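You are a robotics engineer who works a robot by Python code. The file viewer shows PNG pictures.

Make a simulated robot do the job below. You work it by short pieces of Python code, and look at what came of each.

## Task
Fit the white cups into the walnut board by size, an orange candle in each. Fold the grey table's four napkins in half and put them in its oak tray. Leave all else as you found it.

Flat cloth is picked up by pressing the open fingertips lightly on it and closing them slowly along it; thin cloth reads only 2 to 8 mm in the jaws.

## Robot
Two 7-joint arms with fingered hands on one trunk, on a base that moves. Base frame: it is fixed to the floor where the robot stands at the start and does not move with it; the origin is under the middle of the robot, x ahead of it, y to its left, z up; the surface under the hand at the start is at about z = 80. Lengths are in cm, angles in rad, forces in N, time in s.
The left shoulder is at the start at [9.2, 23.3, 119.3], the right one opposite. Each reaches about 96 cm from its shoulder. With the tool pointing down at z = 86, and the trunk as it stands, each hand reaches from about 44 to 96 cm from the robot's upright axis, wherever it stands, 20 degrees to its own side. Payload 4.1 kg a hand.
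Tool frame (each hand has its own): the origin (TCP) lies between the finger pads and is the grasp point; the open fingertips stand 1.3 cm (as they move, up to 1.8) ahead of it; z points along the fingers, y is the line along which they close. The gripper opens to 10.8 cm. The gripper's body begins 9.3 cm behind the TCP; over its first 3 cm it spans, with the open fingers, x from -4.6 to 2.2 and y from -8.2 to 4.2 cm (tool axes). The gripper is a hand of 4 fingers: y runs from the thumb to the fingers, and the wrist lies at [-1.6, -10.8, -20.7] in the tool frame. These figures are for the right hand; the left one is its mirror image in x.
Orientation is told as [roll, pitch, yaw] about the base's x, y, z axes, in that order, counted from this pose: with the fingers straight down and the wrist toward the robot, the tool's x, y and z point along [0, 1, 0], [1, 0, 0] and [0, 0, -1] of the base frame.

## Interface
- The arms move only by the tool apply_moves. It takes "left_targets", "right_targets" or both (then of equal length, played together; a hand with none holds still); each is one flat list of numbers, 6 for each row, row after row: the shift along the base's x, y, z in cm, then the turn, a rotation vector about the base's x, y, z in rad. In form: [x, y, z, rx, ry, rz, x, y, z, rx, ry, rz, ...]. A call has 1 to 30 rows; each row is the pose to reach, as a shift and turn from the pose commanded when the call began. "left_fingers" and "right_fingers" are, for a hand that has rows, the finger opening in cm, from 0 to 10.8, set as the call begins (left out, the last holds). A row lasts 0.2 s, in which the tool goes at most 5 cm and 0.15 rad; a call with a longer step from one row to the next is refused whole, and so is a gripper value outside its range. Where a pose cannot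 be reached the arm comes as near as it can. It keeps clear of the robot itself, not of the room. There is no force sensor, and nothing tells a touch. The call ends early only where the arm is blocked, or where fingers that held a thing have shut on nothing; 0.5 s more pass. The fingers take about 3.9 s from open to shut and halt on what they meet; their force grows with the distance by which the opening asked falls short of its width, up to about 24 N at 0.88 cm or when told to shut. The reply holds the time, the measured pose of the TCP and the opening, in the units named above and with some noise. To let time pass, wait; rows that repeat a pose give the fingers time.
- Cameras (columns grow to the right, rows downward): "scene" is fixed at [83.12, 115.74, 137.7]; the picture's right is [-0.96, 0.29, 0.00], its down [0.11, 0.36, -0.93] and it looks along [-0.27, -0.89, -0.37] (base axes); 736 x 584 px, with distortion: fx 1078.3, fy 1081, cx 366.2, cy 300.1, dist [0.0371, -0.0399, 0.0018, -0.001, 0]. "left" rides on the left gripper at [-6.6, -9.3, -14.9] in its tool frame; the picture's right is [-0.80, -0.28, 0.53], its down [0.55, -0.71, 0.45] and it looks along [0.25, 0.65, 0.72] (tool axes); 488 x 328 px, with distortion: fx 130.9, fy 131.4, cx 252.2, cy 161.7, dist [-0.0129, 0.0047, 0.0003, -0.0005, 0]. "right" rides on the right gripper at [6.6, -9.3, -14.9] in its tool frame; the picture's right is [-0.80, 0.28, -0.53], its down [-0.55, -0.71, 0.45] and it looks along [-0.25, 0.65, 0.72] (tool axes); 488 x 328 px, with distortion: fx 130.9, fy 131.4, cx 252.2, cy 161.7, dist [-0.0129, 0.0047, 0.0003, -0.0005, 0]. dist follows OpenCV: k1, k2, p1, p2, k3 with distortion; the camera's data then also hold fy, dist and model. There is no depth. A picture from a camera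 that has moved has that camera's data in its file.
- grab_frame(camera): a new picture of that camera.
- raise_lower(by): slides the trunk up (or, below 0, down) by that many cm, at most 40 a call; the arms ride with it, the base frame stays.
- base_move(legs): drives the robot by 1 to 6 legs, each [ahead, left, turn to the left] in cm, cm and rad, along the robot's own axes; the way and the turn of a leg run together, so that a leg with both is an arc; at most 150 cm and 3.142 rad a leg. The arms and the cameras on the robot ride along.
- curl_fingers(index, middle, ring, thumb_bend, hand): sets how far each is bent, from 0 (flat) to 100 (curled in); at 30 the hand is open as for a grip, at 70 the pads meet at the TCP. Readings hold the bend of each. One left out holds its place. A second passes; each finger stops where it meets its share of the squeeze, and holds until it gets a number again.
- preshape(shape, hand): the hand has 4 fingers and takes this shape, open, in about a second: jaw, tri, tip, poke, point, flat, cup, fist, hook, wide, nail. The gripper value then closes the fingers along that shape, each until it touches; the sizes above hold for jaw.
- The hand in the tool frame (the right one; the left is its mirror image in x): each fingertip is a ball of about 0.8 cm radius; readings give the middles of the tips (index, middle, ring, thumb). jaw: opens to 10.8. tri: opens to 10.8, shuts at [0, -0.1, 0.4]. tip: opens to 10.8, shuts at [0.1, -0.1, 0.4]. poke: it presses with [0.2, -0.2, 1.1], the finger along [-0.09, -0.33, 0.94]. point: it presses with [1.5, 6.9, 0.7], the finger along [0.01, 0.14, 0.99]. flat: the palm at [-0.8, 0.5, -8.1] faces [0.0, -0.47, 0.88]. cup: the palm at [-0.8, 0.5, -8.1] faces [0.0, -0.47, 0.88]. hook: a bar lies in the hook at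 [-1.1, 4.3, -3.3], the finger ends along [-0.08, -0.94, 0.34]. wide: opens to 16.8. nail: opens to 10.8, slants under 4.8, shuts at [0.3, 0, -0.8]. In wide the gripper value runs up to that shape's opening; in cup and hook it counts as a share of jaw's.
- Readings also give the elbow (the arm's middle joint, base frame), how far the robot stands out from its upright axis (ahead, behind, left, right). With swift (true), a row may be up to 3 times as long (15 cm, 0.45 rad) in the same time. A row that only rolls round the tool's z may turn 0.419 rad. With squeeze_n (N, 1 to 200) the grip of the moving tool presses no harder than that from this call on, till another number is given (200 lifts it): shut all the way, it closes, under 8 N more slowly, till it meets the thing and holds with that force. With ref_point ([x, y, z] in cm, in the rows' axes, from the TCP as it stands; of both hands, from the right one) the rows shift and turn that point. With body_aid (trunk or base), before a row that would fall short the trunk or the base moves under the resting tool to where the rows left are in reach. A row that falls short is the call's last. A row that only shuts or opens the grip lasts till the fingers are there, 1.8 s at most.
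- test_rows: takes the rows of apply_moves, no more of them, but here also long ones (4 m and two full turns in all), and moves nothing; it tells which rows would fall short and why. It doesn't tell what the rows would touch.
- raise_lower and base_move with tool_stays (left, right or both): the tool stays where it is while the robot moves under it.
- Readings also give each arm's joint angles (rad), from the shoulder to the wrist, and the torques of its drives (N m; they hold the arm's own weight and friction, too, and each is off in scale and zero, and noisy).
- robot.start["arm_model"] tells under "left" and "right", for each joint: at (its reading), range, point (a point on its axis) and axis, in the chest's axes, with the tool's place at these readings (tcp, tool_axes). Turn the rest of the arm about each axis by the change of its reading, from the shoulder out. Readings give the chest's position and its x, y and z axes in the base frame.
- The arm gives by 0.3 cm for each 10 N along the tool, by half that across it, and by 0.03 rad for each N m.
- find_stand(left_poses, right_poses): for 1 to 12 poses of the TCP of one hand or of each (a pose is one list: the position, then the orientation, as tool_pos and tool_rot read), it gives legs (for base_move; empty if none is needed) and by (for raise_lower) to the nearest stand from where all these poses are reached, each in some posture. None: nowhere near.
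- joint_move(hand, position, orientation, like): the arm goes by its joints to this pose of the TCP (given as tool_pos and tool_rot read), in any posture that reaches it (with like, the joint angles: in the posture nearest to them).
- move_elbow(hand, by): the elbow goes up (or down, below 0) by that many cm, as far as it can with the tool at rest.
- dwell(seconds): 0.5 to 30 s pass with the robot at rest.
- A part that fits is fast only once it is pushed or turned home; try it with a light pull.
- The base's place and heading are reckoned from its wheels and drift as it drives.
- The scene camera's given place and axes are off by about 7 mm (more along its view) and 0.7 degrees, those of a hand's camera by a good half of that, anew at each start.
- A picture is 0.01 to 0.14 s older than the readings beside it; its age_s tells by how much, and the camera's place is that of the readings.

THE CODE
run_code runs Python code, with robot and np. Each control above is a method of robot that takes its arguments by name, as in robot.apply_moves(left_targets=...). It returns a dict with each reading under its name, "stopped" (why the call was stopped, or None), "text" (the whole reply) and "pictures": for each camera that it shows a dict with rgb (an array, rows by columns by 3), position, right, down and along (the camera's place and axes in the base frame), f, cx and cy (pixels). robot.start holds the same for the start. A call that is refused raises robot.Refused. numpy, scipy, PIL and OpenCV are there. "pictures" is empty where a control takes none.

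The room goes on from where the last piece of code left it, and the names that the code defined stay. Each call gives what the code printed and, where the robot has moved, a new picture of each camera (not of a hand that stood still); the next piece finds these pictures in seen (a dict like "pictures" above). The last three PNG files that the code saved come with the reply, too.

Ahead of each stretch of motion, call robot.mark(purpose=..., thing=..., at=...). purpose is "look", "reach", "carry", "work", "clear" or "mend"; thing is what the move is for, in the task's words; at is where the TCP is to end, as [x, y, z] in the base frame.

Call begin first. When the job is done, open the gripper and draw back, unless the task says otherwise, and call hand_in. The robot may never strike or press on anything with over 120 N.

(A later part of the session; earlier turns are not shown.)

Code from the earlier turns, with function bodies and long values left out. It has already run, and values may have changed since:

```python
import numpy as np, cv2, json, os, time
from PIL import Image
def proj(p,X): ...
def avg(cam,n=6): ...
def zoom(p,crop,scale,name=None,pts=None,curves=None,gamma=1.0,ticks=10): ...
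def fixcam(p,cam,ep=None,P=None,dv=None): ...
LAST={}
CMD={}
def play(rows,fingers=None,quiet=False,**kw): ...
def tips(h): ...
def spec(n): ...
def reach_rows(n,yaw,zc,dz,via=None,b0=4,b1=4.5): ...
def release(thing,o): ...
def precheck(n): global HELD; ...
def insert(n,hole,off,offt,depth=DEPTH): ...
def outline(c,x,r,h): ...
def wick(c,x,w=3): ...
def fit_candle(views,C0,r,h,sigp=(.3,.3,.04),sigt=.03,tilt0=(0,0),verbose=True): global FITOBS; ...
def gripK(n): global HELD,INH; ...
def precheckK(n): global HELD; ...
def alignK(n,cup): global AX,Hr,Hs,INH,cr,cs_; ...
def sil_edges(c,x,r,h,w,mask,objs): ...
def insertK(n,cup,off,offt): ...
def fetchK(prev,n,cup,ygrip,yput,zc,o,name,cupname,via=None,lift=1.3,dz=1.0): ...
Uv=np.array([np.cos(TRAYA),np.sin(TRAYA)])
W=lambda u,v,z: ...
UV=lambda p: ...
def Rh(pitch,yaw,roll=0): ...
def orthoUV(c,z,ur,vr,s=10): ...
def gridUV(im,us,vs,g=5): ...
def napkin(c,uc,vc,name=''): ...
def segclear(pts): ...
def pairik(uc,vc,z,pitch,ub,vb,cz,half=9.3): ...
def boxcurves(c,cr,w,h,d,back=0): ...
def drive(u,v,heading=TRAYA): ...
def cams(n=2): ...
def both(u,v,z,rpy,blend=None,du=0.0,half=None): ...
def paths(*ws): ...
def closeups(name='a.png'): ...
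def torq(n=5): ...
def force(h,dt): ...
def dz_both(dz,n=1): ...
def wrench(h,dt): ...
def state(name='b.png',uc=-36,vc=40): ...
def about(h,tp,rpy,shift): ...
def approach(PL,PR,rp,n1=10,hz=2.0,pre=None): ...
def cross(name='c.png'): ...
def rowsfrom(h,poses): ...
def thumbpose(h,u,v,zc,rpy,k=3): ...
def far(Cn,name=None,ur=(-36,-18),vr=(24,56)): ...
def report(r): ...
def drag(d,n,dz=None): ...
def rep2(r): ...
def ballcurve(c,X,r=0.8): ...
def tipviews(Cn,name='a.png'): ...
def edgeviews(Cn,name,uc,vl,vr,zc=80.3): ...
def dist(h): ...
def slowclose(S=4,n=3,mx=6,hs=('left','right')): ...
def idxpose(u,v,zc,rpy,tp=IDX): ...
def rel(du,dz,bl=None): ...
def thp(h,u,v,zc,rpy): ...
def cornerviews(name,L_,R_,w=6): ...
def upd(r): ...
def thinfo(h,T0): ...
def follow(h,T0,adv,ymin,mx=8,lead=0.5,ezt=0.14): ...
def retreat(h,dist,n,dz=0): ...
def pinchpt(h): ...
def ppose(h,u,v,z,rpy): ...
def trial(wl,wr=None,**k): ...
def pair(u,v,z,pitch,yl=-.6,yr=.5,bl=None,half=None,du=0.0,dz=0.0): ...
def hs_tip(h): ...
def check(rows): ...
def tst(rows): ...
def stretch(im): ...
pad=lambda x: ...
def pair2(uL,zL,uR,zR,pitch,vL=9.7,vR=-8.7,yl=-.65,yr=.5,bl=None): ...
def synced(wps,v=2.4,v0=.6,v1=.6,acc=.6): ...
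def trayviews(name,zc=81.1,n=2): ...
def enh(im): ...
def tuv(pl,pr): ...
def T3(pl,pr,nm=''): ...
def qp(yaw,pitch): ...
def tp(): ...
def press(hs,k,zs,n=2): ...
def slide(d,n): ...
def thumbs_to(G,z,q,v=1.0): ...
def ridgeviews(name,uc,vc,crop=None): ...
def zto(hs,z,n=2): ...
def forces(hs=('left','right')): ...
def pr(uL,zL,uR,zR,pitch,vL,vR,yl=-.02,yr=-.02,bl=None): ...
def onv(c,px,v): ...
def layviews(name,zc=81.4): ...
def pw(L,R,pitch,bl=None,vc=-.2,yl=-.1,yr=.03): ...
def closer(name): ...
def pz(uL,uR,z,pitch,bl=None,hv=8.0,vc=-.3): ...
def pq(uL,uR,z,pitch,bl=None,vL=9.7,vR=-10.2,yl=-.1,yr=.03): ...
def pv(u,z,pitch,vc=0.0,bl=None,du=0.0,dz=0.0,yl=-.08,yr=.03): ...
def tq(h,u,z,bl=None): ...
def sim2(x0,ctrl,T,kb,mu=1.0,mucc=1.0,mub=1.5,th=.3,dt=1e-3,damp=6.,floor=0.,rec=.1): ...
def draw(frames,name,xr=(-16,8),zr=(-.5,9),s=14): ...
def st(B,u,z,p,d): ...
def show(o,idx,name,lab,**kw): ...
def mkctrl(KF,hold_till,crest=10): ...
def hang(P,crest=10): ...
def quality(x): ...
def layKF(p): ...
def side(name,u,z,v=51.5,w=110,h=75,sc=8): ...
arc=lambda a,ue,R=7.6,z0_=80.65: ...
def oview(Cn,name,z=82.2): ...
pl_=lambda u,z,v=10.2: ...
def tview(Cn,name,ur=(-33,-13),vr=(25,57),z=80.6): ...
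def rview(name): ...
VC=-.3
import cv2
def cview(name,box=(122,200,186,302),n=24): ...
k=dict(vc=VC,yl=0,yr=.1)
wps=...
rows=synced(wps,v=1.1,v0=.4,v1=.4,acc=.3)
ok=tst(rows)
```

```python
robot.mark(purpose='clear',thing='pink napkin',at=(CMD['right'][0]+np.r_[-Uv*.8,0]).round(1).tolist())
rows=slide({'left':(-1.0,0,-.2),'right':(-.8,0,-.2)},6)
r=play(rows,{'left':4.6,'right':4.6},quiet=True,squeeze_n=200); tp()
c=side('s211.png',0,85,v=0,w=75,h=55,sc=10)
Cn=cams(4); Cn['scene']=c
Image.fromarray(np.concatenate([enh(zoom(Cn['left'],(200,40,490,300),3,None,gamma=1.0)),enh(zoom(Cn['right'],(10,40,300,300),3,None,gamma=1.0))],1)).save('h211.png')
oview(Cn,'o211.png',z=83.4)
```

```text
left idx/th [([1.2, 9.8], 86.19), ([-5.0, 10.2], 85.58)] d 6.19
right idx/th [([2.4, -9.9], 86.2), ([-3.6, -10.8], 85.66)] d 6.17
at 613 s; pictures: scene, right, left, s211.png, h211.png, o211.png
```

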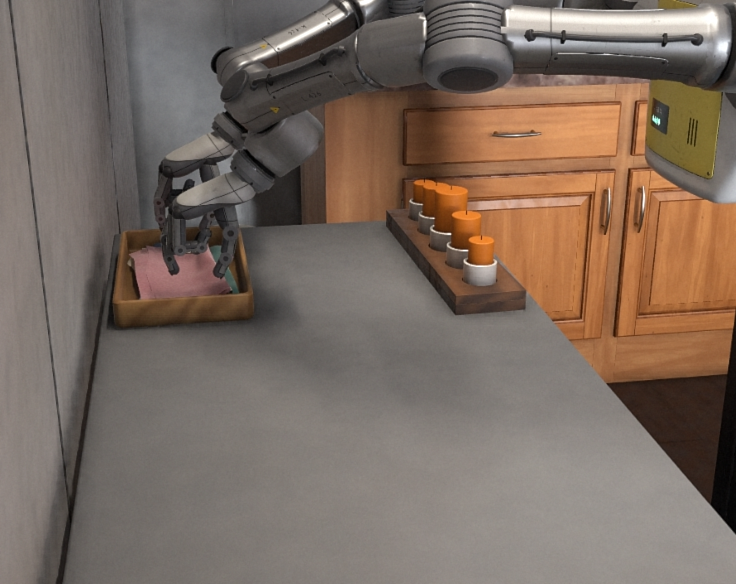

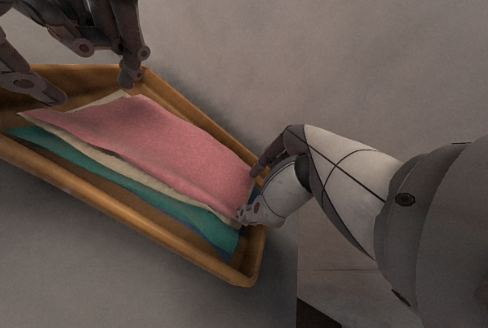

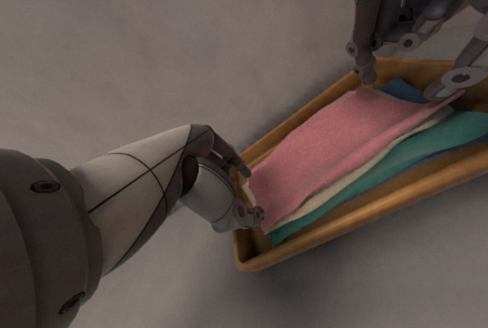

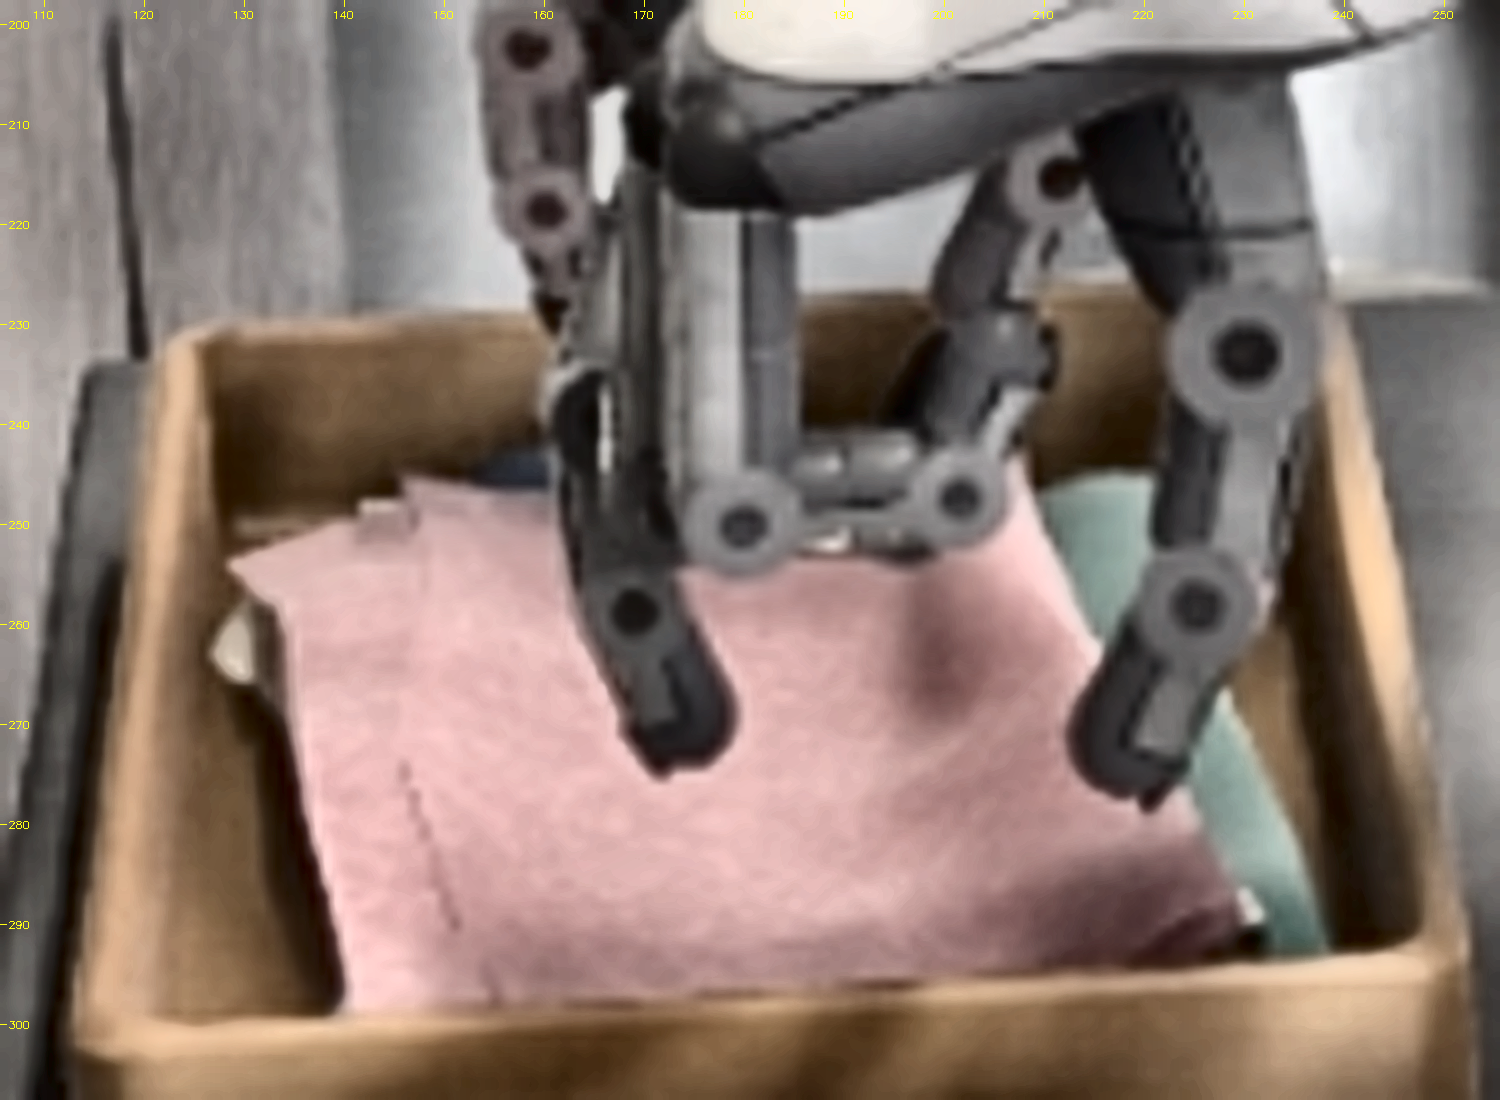

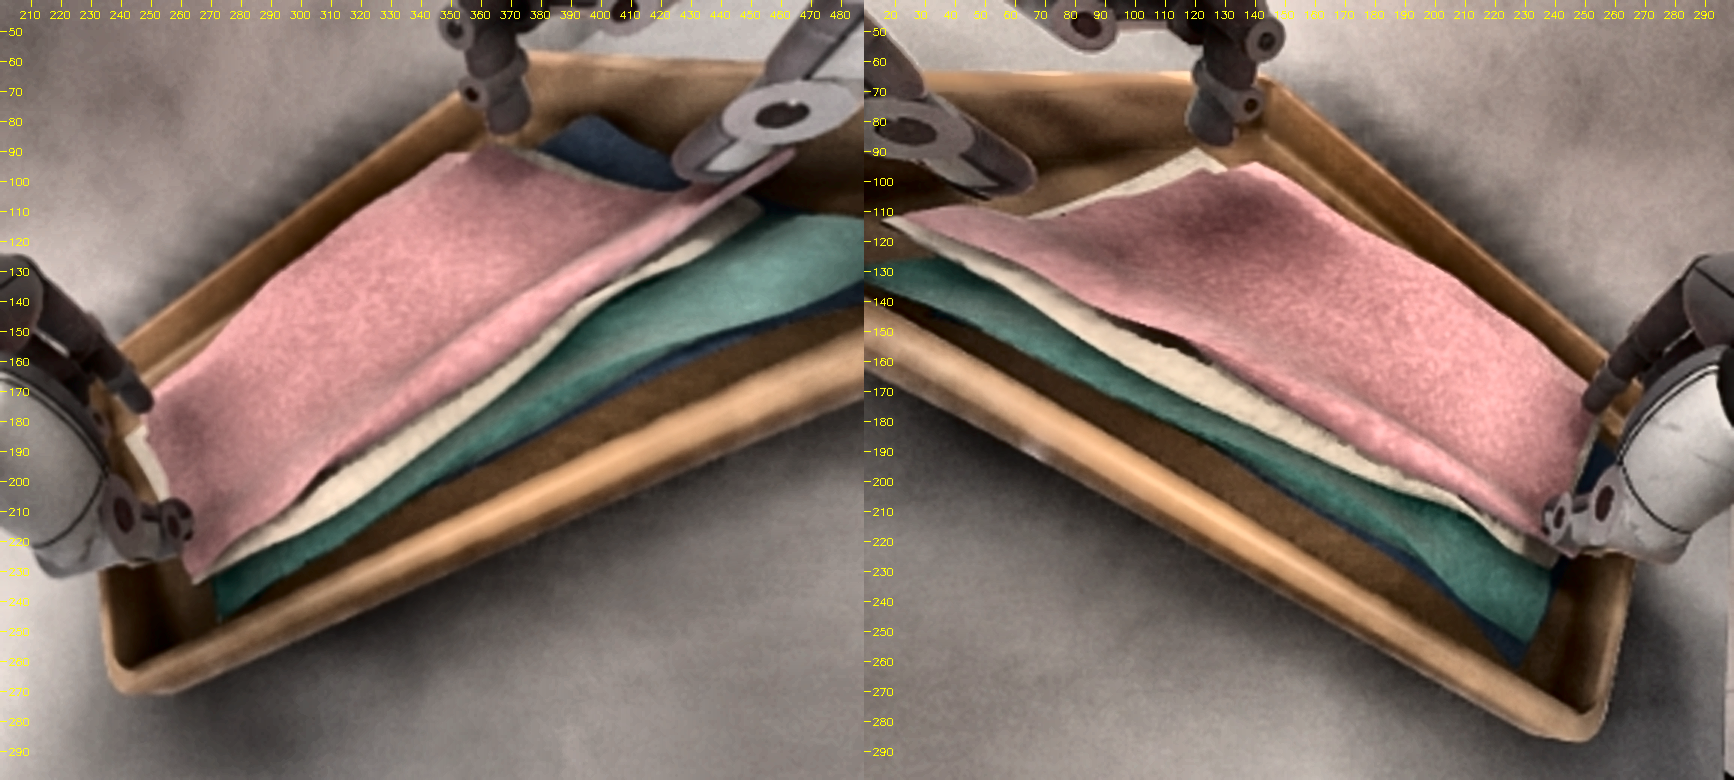

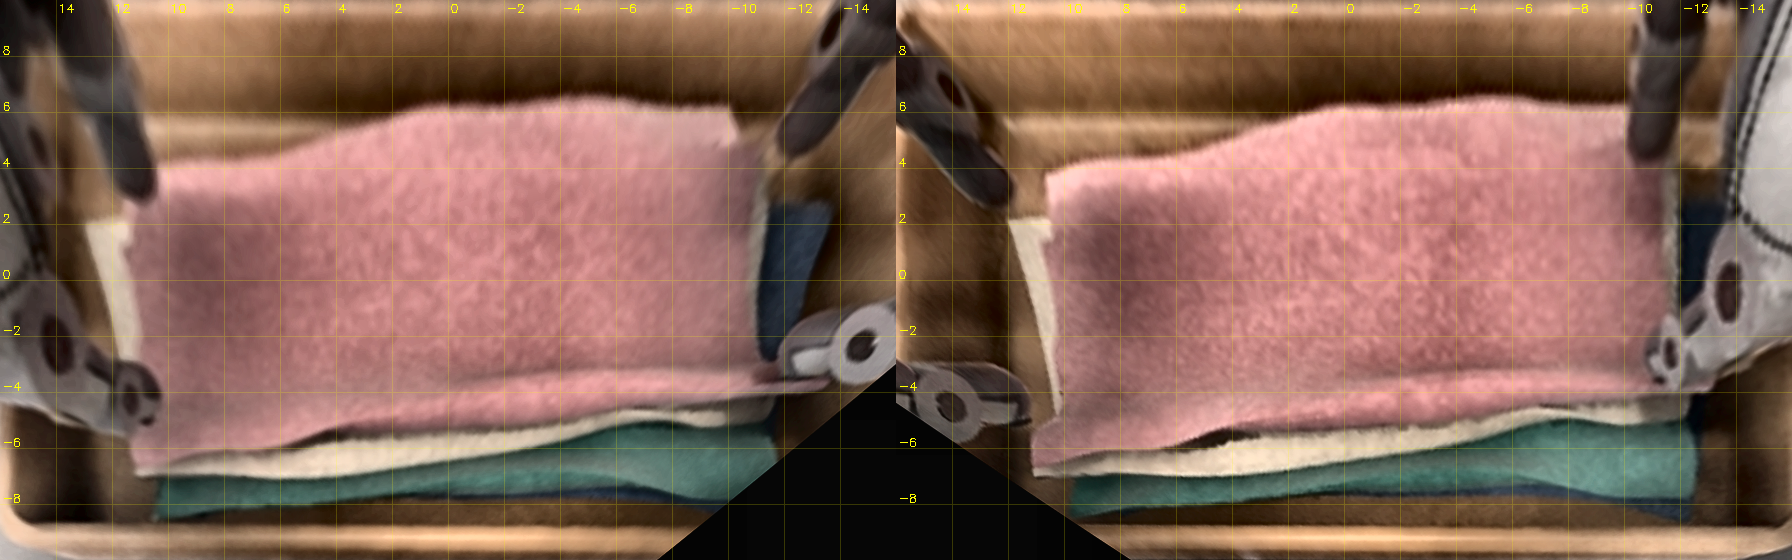

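```python
Cn=cams(8); c=fixcam(avg('scene',12),'scene'); Cn['scene']=c
T=tips('right')[[0,3]]
a=zoom(Cn['left'],(400,55,488,135),8,None,curves=[ballcurve(Cn['left'],t) for t in T],gamma=.7,ticks=10)
b=zoom(Cn['right'],(200,175,280,255),8,None,curves=[ballcurve(Cn['right'],t) for t in T],gamma=.7,ticks=10)
d=zoom(c,(175,215,235,279),10,None,curves=[ballcurve(c,t) for t in T],gamma=.8,ticks=10)
Image.fromarray(np.concatenate([a,b,d],1)).save('z212.png')
for v in (-10.5,-11,-11.5,-12): print(v,onv(Cn['left'],(465,90),v), proj(Cn['right'],W(*onv(Cn['left'],(465,90),v))).round(1),proj(c,W(*onv(Cn['left'],(465,90),v))).round(1))
```

```text
-10.5 [ -5.37 -10.5   86.26] [238.2 220.6] [214.5 222.5]
-11 [ -5.11 -11.    85.78] [240.3 221.8] [212.9 224.5]
-11.5 [ -4.84 -11.5   85.31] [242.3 222.8] [211.2 226.4]
-12 [ -4.57 -12.    84.83] [244.1 223.8] [209.6 228.4]
at 613 s; pictures: z212.png
```

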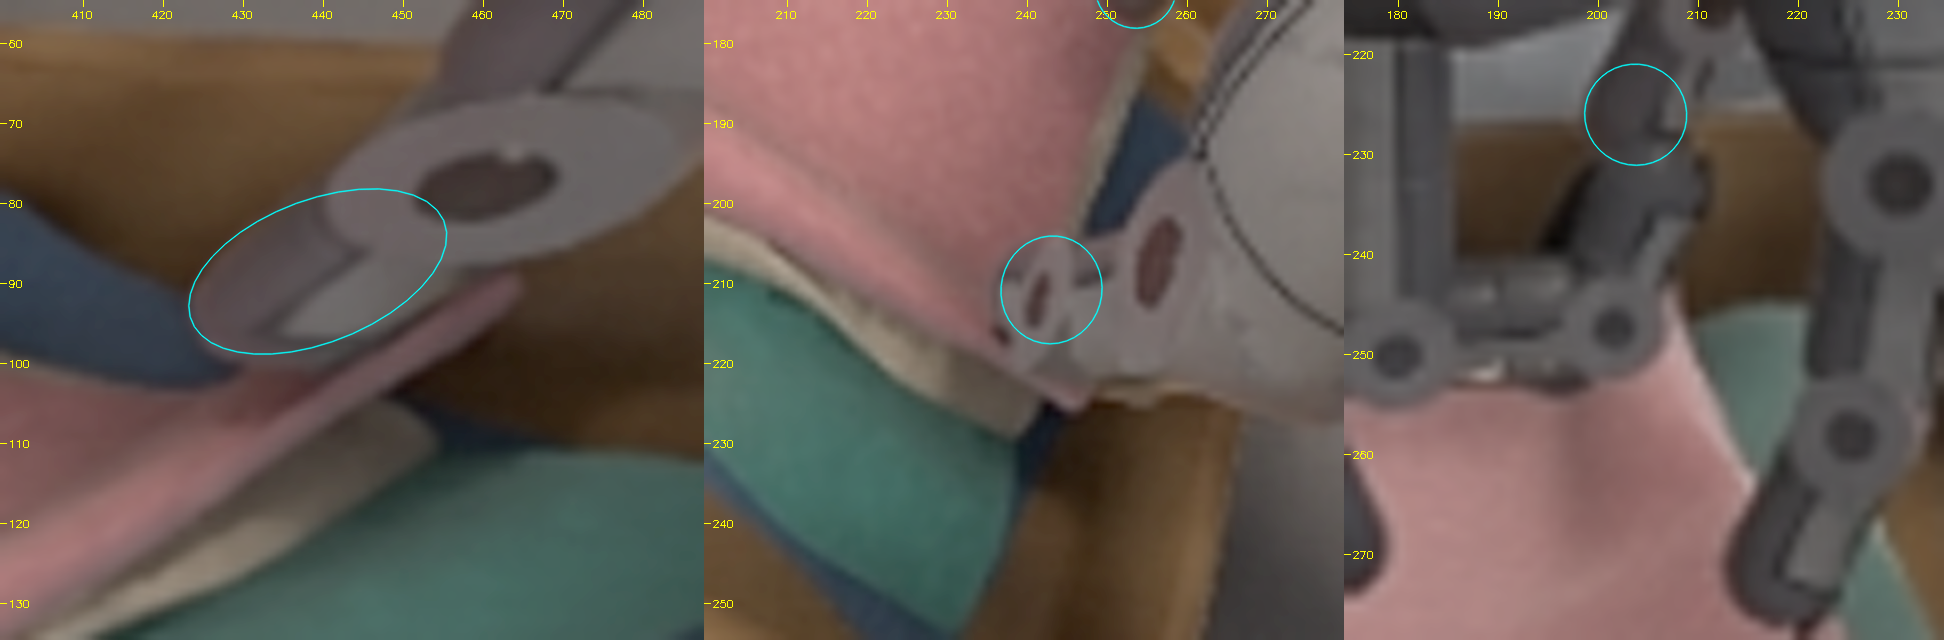

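```python
wps=[pw((-1.8,91),(-.7,91),.12,2,vc=VC,yl=0,yr=.1),pw((-9,101),(-9,101),.12,None,vc=VC+.5,yl=-.03,yr=.06)]
rows=synced(wps,v=2.6,v0=.9,v1=.8,acc=.8); print(len(rows['left'])); ok=tst(rows); check(rows)
if ok:
    robot.mark(purpose='clear',thing='pink napkin',at=(CMD['right'][0]+rows['right'][-1,:3]).round(1).tolist())
    r=play(rows,{'left':10.8,'right':10.8},quiet=True); tp(); print(r['left_opening'],r['right_opening'])
    Cn=closer('213')
```

```text
9
9 every row is in reach
{'left': 'umax 2.3 rim 5.0 cand 20.8', 'right': 'umax 3.6 rim 4.6 cand 22.1'} cams 7.7
left idx/th [([-2.8, 10.2], 101.9), ([-14.9, 11.2], 100.62)] d 12.22
right idx/th [([-2.8, -9.3], 101.93), ([-14.8, -10.8], 100.59)] d 12.20
10.44 10.45
at 615 s; pictures: scene, right, left, s213.png, o213.png
```

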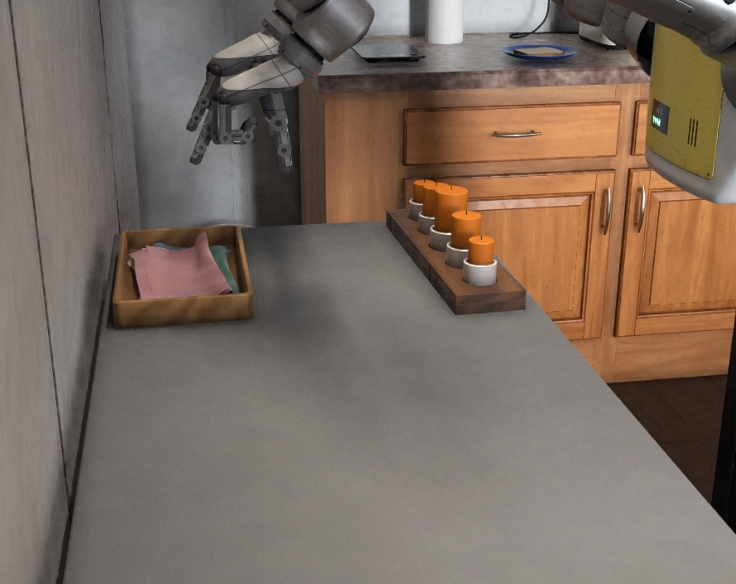

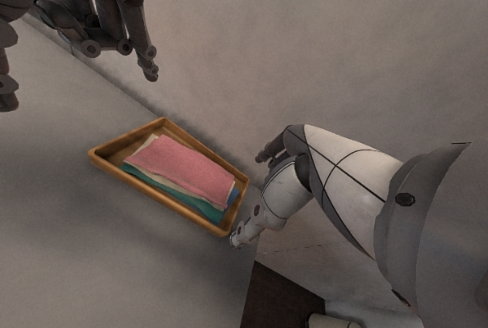

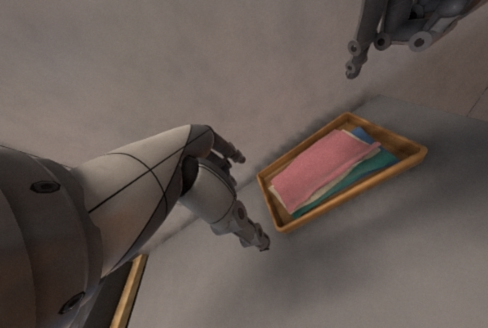

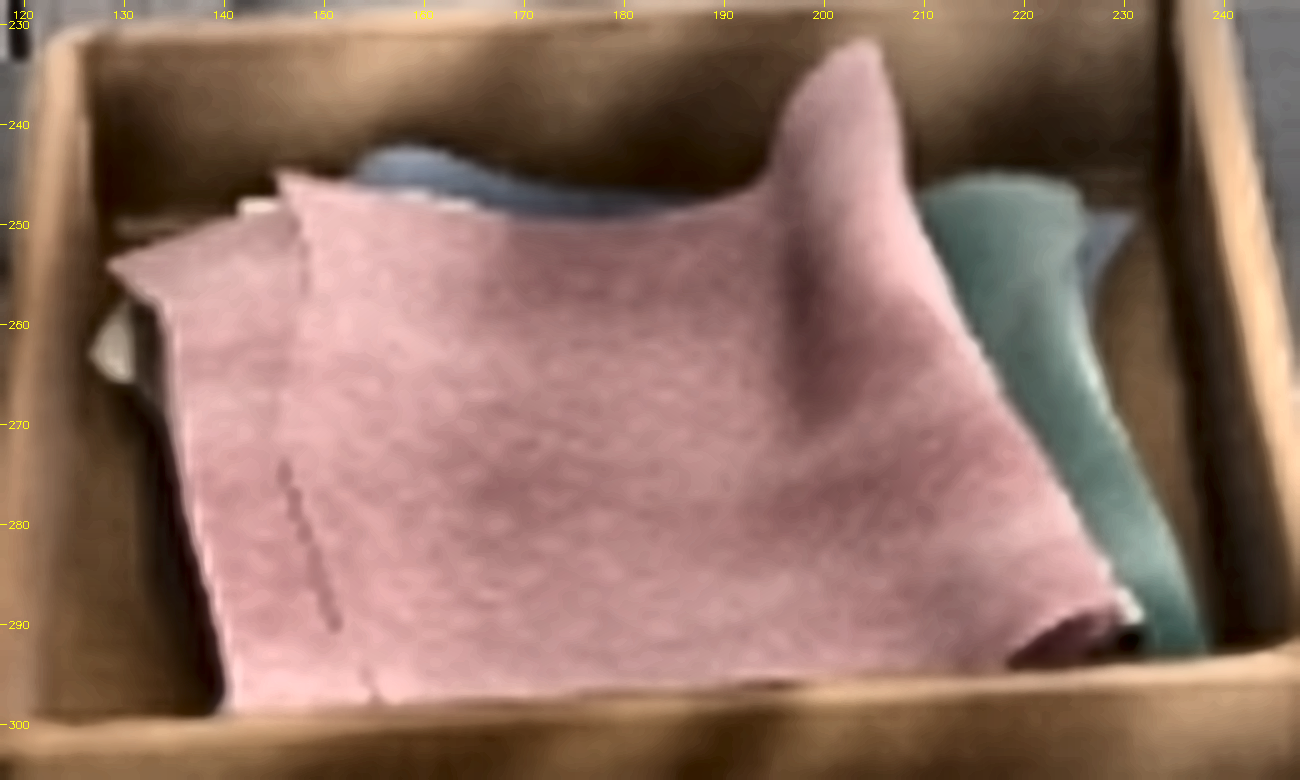

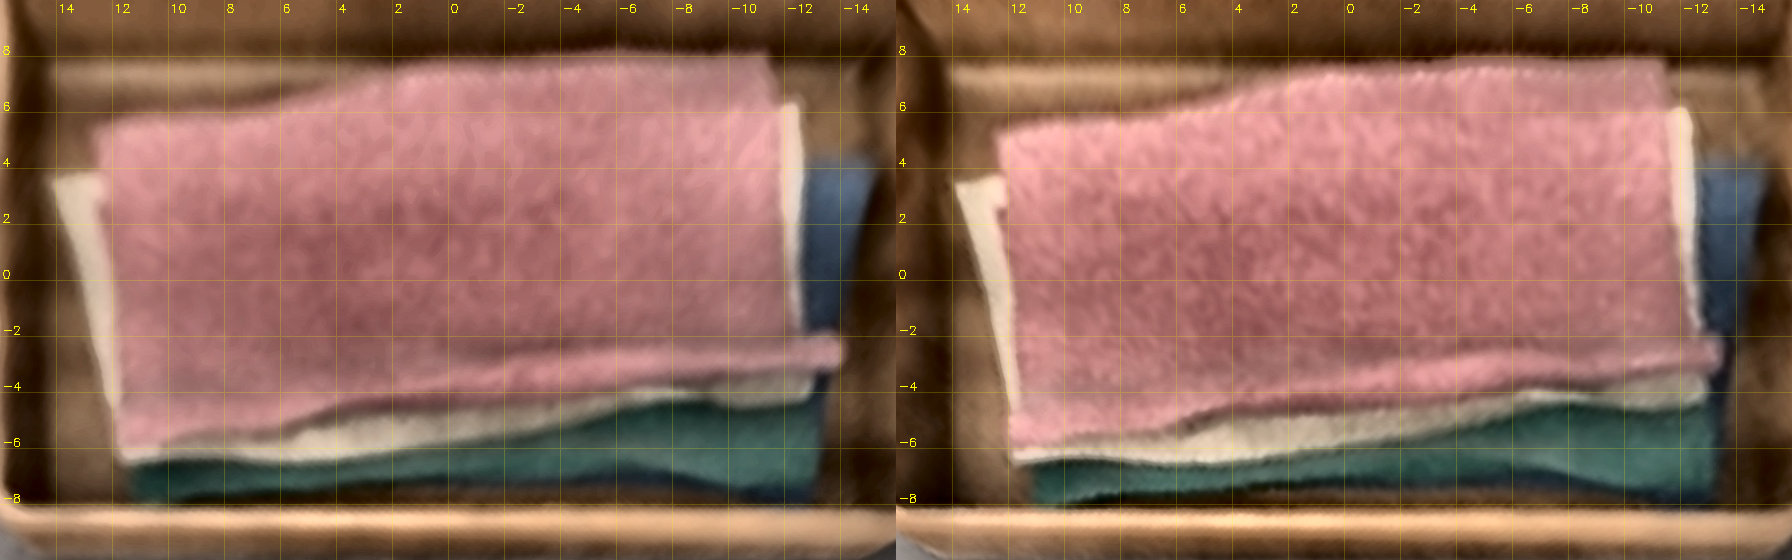

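```python
c=fixcam(avg('scene',12),'scene')
s0=robot.start['pictures']['scene']['rgb']
Image.fromarray(np.concatenate([s0,c['rgb'].astype(np.uint8)],1)).save('f214.png')
Image.fromarray(zoom(c,(375,165,540,325),7,None,gamma=.85,ticks=0)).save('b214.png')
for px,v in [((204,231.5),-12),((128.5,254),-11),((145.5,245),-11.3),((140,298),9),((155,297),9),((135,270),0),((146,270),0)]: print(px,onv(c,px,v))
print(LAST['left_tool_pos'],LAST['right_tool_pos'],LAST['left_opening'],LAST['right_opening'])
```

```text
(204, 231.5) [ -3.66 -12.    84.37]
(128.5, 254) [  8.35 -11.    81.58]
(145.5, 245) [  5.62 -11.3   82.83]
(140, 298) [ 6.06  9.   81.76]
(155, 297) [ 3.97  9.   81.78]
(135, 270) [ 6.93 -0.   82.78]
(146, 270) [ 5.33 -0.   82.69]
[58.55, -27.4, 101.49] [56.23, -47.41, 101.52] 10.44 10.45
at 615 s; pictures: f214.png, b214.png
```

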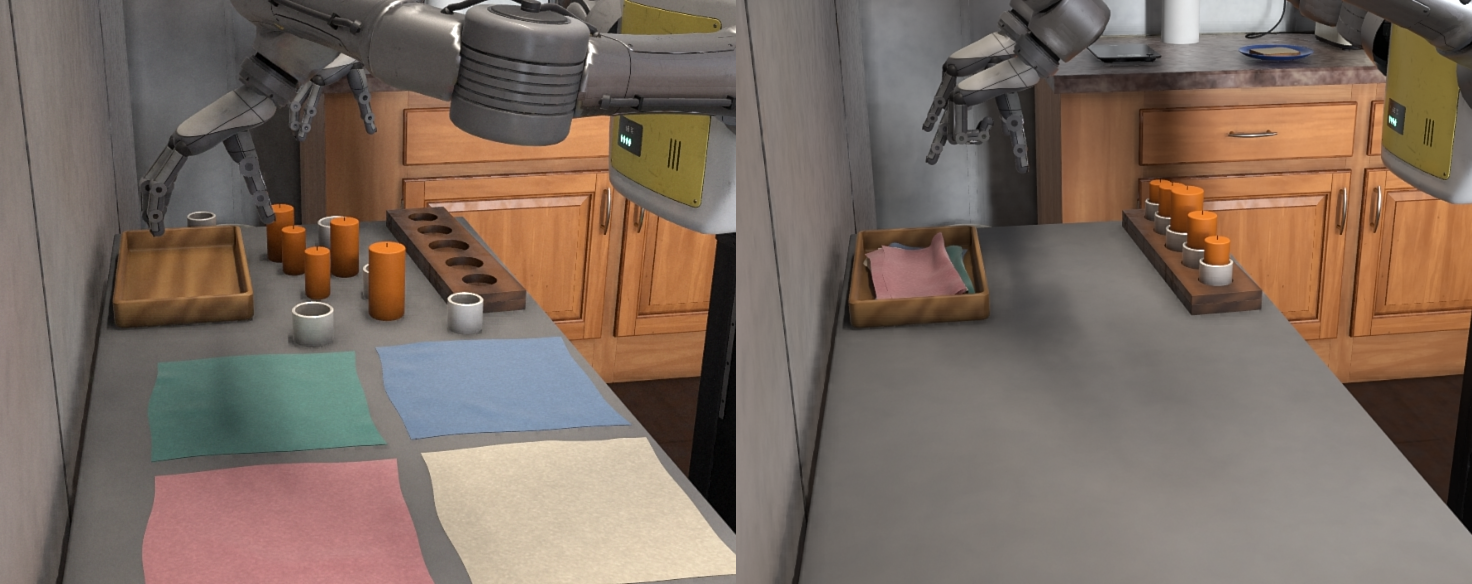

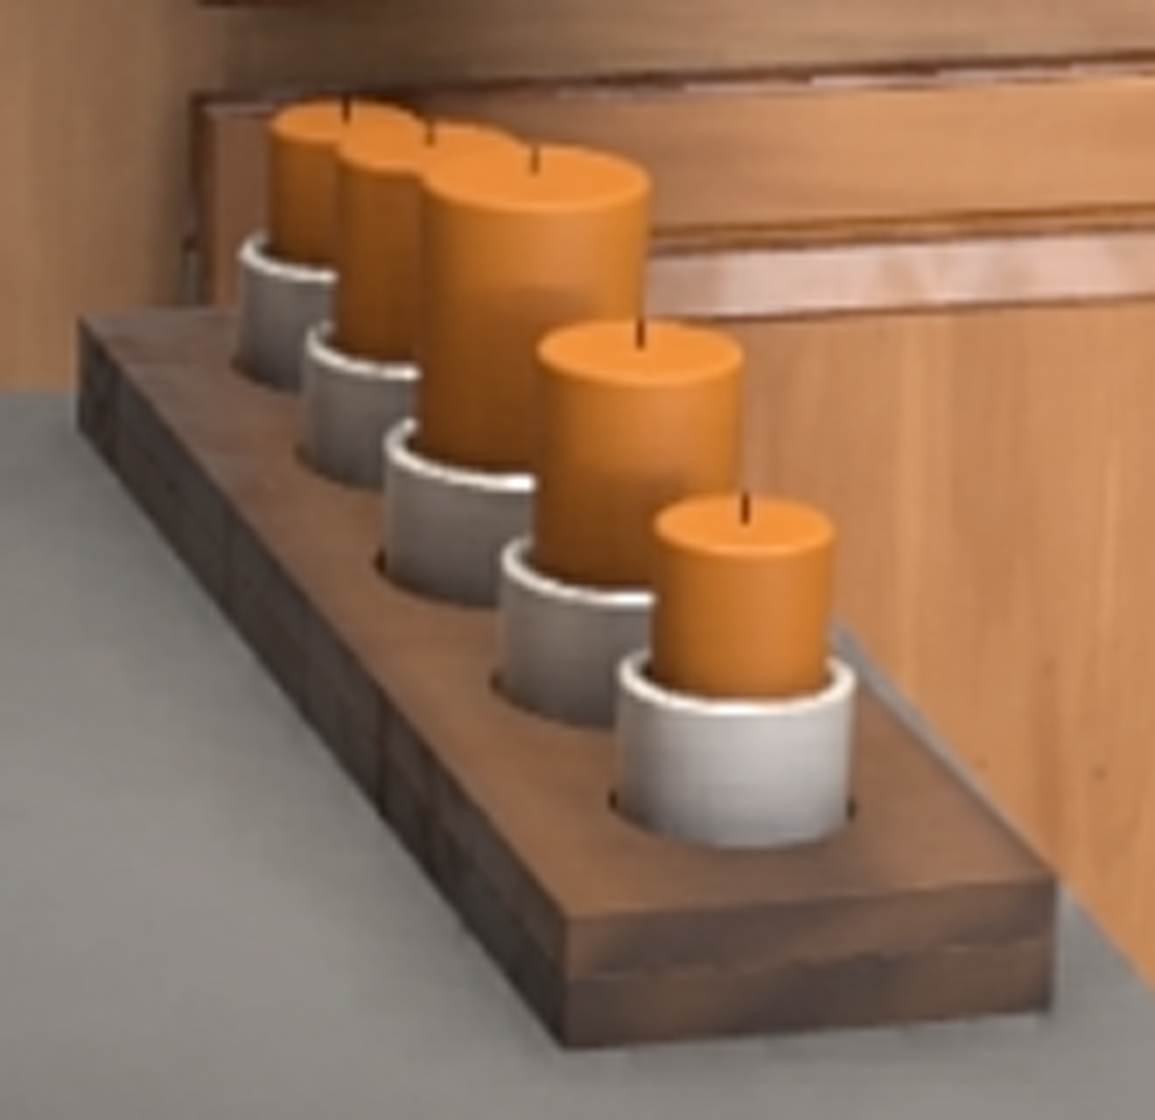

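Request:
hand_in()

```text
Handed in.
```

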